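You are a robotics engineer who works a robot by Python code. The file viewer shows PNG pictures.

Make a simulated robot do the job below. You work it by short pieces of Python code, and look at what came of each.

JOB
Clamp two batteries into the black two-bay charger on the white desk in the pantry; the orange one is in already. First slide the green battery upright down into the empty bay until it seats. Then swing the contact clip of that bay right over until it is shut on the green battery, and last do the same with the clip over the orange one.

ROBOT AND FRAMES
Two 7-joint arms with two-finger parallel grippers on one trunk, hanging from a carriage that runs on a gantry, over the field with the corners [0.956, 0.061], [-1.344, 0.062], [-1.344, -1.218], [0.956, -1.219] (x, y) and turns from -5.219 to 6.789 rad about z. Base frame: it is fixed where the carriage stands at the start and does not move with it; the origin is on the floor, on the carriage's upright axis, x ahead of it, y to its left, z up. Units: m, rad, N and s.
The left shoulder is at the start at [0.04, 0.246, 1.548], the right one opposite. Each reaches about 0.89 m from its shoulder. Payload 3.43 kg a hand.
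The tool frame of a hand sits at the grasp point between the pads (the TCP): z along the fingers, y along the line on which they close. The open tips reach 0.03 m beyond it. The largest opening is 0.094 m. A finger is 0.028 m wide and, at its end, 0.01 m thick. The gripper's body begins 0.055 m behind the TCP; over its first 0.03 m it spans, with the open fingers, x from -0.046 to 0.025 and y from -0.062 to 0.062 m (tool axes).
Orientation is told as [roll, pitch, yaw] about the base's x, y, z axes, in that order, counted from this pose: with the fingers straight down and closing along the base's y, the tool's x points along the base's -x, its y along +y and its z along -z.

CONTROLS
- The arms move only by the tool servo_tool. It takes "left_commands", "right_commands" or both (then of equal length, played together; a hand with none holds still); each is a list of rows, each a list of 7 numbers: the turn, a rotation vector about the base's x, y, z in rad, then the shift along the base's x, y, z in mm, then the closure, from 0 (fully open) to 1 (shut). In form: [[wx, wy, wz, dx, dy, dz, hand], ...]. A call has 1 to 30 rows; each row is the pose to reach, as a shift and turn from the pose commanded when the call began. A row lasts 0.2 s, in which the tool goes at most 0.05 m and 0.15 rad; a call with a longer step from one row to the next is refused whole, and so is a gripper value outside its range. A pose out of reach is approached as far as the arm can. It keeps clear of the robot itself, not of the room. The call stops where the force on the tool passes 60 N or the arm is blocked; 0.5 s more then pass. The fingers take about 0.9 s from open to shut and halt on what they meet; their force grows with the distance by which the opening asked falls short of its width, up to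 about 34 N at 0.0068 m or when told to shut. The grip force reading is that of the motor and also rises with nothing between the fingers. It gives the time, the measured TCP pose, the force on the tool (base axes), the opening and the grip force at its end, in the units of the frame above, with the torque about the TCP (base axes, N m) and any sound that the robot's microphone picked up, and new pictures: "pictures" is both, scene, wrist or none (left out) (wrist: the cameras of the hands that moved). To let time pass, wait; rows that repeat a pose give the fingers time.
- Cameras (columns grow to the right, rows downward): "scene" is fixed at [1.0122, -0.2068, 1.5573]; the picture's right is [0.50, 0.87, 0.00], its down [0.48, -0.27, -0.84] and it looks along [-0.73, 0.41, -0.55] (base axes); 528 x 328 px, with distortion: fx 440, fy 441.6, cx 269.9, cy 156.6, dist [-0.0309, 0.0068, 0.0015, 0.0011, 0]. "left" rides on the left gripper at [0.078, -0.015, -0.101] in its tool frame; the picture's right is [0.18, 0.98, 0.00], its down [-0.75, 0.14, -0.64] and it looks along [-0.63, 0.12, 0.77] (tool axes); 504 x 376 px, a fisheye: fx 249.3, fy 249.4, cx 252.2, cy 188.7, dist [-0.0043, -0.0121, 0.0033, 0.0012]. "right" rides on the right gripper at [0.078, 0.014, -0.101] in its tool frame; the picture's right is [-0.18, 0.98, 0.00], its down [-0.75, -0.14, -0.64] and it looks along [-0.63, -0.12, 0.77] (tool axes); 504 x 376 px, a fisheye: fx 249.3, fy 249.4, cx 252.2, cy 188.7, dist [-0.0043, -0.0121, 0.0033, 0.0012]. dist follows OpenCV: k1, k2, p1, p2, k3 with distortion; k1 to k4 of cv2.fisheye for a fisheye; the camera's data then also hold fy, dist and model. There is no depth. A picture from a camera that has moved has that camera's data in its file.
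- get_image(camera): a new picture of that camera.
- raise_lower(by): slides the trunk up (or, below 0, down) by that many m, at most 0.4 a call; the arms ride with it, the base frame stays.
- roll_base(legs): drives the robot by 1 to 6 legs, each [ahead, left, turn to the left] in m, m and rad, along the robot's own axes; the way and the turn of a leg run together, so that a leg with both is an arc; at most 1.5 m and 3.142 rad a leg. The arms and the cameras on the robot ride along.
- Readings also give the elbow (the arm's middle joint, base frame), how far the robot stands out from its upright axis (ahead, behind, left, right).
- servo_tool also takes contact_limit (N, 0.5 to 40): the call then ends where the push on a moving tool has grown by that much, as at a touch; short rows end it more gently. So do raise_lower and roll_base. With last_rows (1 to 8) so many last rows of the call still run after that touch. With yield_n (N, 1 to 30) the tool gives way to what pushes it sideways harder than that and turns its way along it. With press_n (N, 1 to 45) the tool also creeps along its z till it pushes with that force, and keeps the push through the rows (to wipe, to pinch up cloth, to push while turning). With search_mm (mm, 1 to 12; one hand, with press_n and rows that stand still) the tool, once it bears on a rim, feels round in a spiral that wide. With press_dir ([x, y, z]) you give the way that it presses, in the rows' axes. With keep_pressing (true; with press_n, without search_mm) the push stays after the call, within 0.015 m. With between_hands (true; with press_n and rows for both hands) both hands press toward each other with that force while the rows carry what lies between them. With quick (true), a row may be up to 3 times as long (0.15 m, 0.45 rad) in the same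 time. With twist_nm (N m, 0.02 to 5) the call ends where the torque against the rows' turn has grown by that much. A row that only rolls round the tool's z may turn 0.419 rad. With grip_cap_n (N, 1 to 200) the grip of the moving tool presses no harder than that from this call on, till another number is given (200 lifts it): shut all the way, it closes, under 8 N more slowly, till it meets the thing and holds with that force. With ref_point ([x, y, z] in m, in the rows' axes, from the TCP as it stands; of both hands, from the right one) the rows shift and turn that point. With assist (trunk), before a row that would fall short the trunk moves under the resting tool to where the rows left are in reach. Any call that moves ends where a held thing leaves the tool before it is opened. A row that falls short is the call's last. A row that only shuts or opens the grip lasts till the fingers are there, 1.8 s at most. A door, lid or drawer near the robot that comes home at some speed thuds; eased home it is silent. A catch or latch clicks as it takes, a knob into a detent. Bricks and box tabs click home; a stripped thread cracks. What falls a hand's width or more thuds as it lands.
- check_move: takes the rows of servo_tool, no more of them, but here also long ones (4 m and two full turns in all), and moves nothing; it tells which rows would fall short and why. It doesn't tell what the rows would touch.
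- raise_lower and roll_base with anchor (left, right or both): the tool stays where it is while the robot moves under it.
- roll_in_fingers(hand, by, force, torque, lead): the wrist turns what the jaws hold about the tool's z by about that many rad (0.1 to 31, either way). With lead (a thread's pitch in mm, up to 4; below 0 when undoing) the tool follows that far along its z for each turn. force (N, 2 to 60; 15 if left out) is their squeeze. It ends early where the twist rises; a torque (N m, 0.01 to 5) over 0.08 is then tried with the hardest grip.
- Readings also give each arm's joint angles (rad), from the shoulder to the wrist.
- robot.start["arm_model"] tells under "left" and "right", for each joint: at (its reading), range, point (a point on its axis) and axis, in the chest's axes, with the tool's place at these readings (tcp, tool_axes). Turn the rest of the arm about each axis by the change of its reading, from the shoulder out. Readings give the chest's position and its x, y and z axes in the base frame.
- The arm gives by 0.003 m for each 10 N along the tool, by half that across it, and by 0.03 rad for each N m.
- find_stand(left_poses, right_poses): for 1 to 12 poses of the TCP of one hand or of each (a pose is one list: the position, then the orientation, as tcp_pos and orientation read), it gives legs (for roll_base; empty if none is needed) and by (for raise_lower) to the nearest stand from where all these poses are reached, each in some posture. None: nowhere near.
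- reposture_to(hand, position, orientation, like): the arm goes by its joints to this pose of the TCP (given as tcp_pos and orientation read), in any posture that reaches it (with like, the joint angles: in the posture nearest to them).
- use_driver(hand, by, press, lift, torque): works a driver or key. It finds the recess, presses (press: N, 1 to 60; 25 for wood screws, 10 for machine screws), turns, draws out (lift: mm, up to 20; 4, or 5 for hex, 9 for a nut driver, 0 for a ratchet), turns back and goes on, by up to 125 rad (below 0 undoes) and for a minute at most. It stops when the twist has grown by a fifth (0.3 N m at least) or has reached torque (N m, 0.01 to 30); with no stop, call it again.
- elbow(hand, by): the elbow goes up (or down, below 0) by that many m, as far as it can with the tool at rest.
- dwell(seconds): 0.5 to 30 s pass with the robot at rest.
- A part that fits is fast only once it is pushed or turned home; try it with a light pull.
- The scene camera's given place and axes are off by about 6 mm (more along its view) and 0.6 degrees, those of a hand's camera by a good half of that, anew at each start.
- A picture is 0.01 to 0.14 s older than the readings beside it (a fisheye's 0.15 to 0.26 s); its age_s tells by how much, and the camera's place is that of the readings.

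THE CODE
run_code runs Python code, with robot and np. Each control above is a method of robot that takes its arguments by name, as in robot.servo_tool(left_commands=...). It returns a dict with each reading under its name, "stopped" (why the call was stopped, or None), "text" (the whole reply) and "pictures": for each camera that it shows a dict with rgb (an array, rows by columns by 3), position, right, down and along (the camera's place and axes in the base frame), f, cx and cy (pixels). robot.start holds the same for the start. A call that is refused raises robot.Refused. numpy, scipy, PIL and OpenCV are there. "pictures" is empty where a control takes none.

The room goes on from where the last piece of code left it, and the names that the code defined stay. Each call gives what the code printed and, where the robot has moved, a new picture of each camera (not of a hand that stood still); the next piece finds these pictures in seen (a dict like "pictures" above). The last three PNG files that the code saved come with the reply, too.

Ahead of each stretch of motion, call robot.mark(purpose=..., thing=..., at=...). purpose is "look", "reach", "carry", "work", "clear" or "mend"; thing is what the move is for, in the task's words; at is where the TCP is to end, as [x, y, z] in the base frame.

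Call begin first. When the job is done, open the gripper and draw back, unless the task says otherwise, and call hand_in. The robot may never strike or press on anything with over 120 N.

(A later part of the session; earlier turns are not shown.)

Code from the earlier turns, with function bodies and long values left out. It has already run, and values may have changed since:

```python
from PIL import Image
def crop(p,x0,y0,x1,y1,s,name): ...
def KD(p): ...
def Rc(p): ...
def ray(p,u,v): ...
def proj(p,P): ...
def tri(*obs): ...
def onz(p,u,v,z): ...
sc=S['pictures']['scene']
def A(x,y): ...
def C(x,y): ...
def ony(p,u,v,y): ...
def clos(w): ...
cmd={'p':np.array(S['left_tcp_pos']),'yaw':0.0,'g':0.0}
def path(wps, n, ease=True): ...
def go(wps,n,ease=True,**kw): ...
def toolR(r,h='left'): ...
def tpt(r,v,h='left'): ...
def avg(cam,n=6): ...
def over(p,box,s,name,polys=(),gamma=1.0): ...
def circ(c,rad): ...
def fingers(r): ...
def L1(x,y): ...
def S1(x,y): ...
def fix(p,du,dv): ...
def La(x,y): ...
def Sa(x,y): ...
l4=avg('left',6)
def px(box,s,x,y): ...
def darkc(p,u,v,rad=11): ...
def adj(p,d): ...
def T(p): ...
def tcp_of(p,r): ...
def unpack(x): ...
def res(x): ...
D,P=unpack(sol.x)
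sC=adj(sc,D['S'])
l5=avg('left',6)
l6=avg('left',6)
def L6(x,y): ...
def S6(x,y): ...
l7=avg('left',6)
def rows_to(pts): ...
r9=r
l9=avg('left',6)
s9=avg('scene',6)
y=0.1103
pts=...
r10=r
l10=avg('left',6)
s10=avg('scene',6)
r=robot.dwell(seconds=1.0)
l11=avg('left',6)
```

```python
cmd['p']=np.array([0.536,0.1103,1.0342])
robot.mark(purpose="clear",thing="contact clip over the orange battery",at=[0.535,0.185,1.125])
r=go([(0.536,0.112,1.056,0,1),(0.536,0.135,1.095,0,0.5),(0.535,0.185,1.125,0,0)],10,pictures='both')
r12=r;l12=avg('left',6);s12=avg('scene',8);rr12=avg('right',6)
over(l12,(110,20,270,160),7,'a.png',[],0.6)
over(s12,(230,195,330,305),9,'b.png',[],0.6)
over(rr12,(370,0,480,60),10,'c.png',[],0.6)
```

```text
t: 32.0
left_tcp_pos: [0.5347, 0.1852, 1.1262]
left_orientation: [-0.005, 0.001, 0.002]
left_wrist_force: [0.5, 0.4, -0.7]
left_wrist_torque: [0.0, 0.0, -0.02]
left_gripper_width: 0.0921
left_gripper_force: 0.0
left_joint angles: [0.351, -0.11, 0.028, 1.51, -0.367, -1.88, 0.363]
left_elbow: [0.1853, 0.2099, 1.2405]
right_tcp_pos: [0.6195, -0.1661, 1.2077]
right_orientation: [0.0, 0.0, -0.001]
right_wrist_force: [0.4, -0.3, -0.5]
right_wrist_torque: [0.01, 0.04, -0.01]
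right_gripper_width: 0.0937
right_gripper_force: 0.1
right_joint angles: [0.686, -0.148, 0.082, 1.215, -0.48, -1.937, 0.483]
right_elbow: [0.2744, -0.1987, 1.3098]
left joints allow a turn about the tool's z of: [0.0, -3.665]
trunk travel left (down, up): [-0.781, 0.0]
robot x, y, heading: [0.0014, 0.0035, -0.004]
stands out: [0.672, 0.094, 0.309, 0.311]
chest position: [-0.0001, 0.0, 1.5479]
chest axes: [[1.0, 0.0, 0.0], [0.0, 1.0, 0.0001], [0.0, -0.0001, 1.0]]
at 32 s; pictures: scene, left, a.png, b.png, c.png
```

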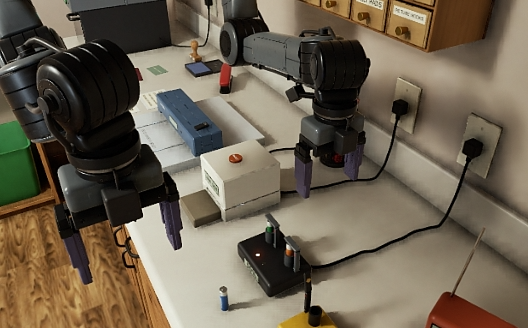

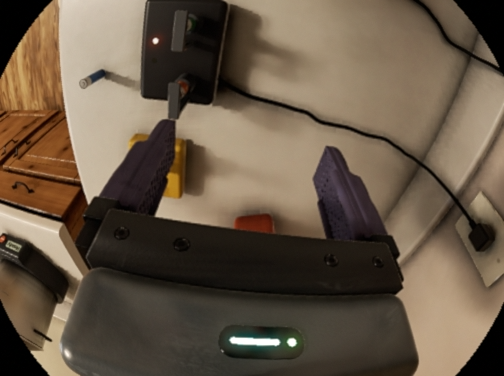

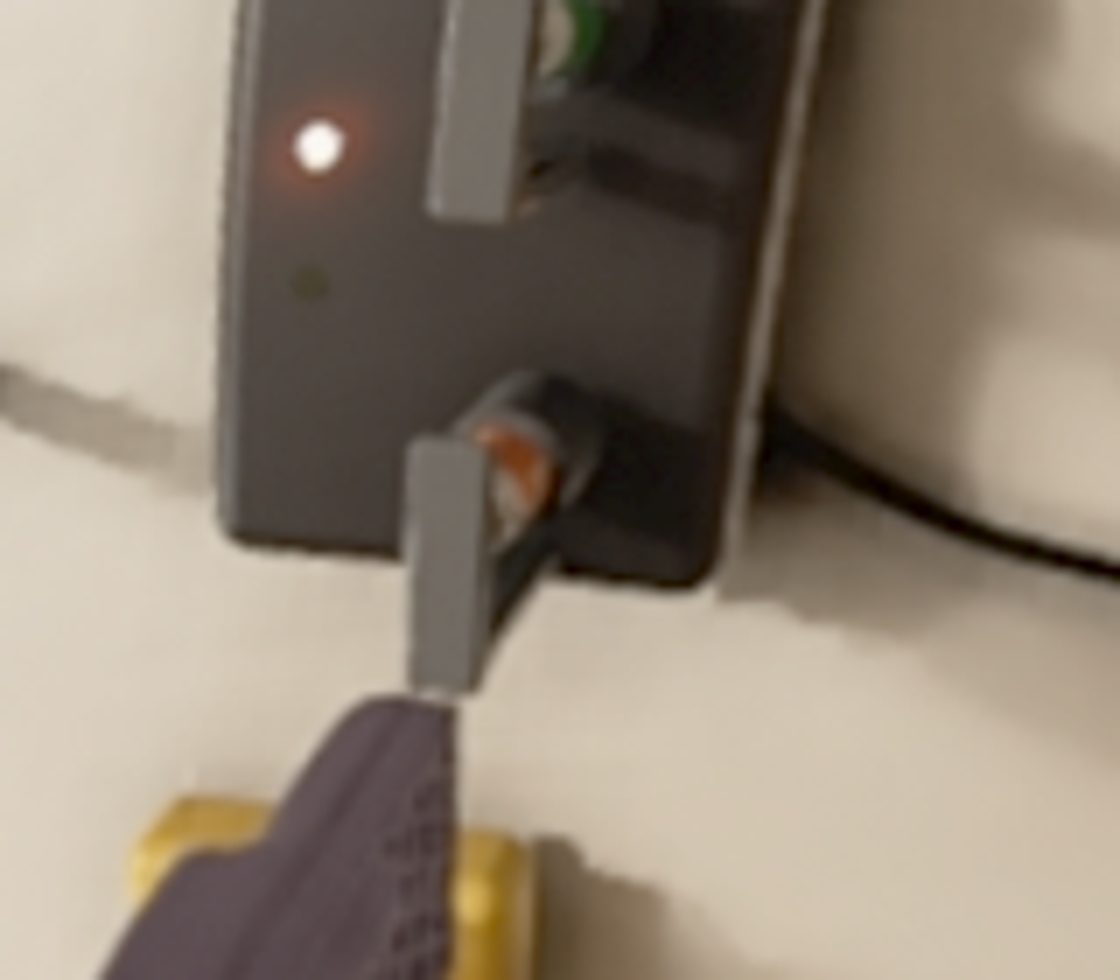

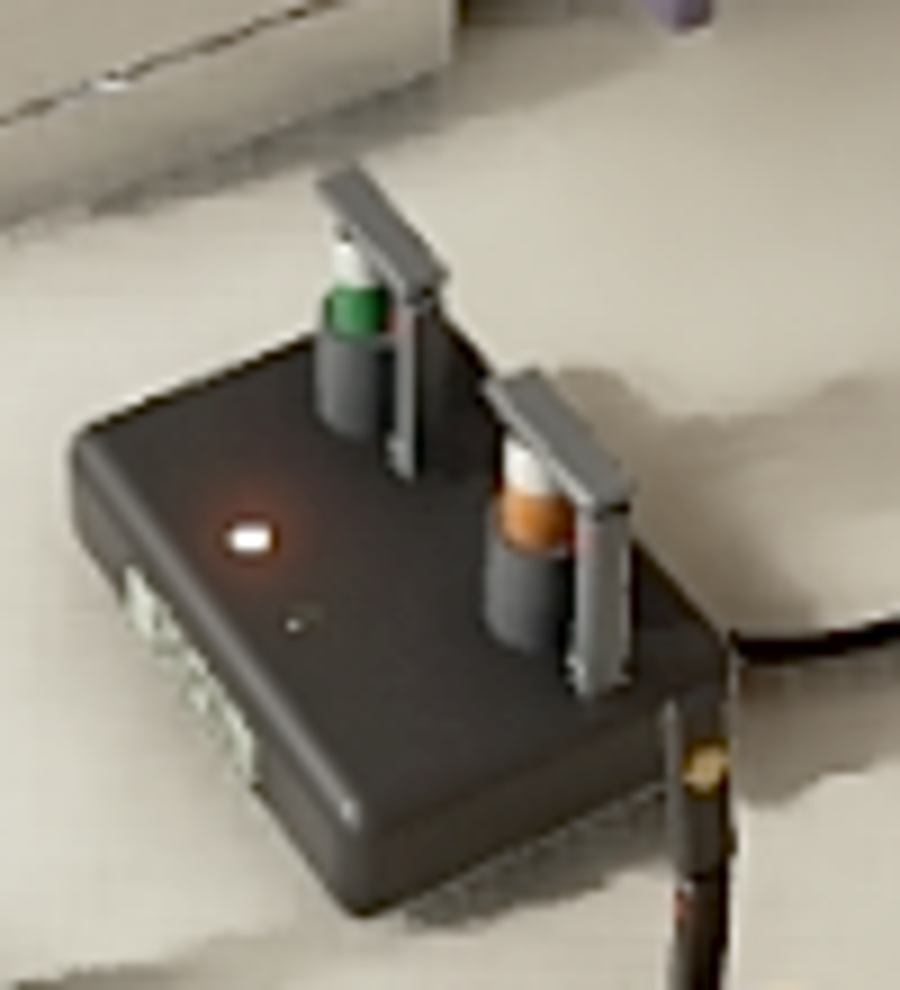

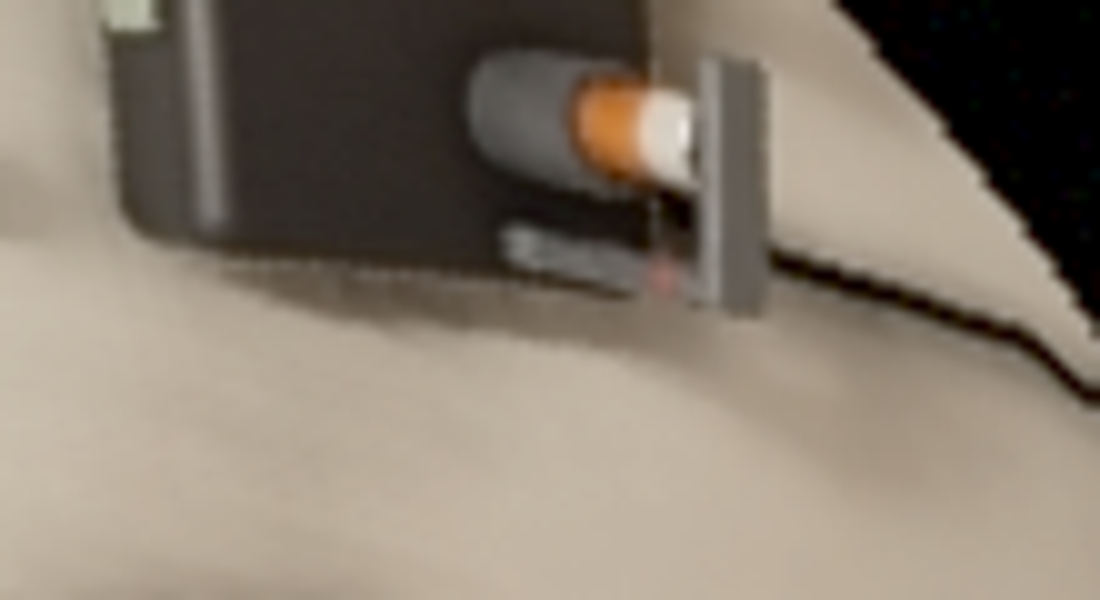

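```python
def S12(x,y): return (sC,*px((230,195),9,x,y))
for n,a,b in(('green',(337,173),(426,282)),('orange',(513,377),(612,497))):
    t=ony(*S12(*a),0.110);h=ony(*S12(*b),0.110);print(n,t,h,np.degrees(np.arctan2(t[2]-h[2],h[0]-t[0])).round(1))
rC=adj(rr12,D['R'])
print(ony(rC,*px((370,0),10,742,62),0.110),ony(rC,*px((370,0),10,742,315),0.110))
pl=[np.array([[x0,.104,1.005],[x0+.04,.104,1.005],[x0+.04,.116,1.005],[x0,.116,1.005],[x0,.104,1.005]]) for x0 in(.453,.523)]
over(adj(s12,D['S']),(250,200,320,280),13,'a.png',pl,0.6)
d=np.abs(s12['rgb'].astype(int)-sc['rgb']).clip(0,85)*3
Image.fromarray(d.astype(np.uint8)).resize((1056,656)).save('b.png')
```

```text
green [0.4574 0.11   1.0056] [0.4944 0.11   1.004 ] 2.5
orange [0.5282 0.11   1.0056] [0.5645 0.11   1.0043] 2.1
[0.5263 0.11   1.0064] [0.5642 0.11   1.0054]
at 32 s; pictures: a.png, b.png
```

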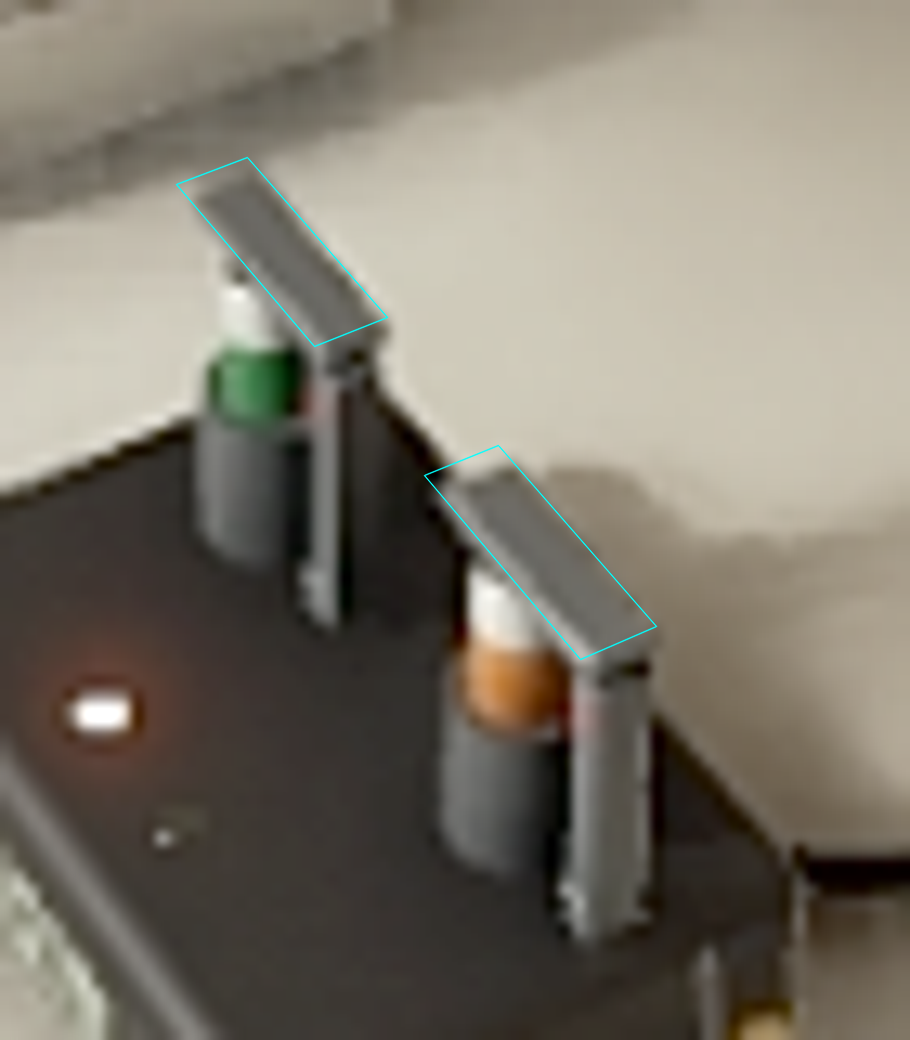

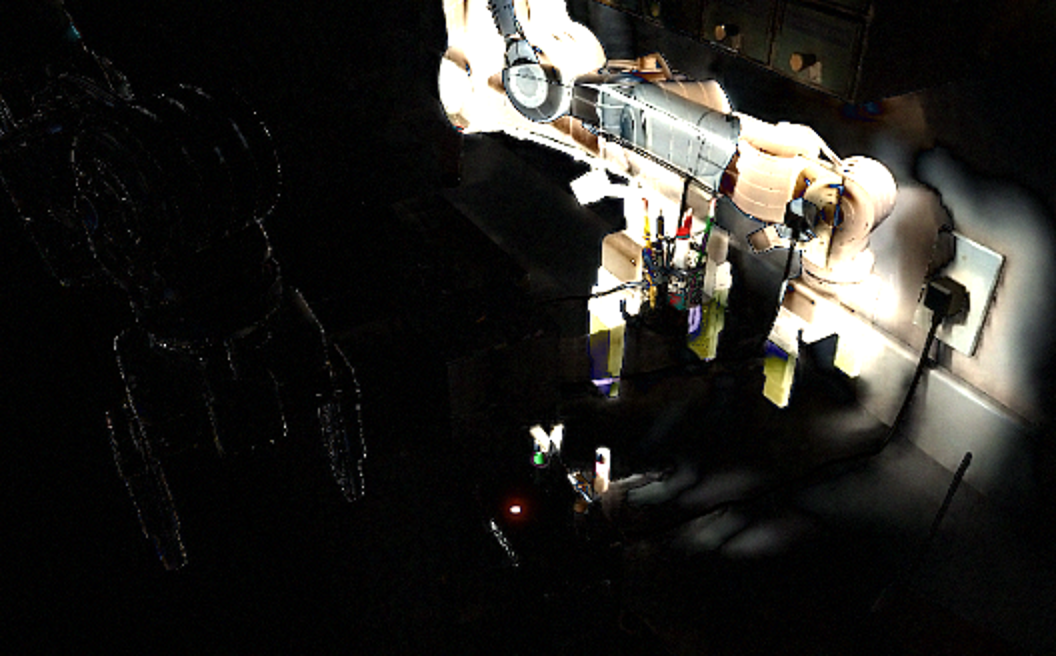

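Request:
hand_in()

```text
Handed in.
```

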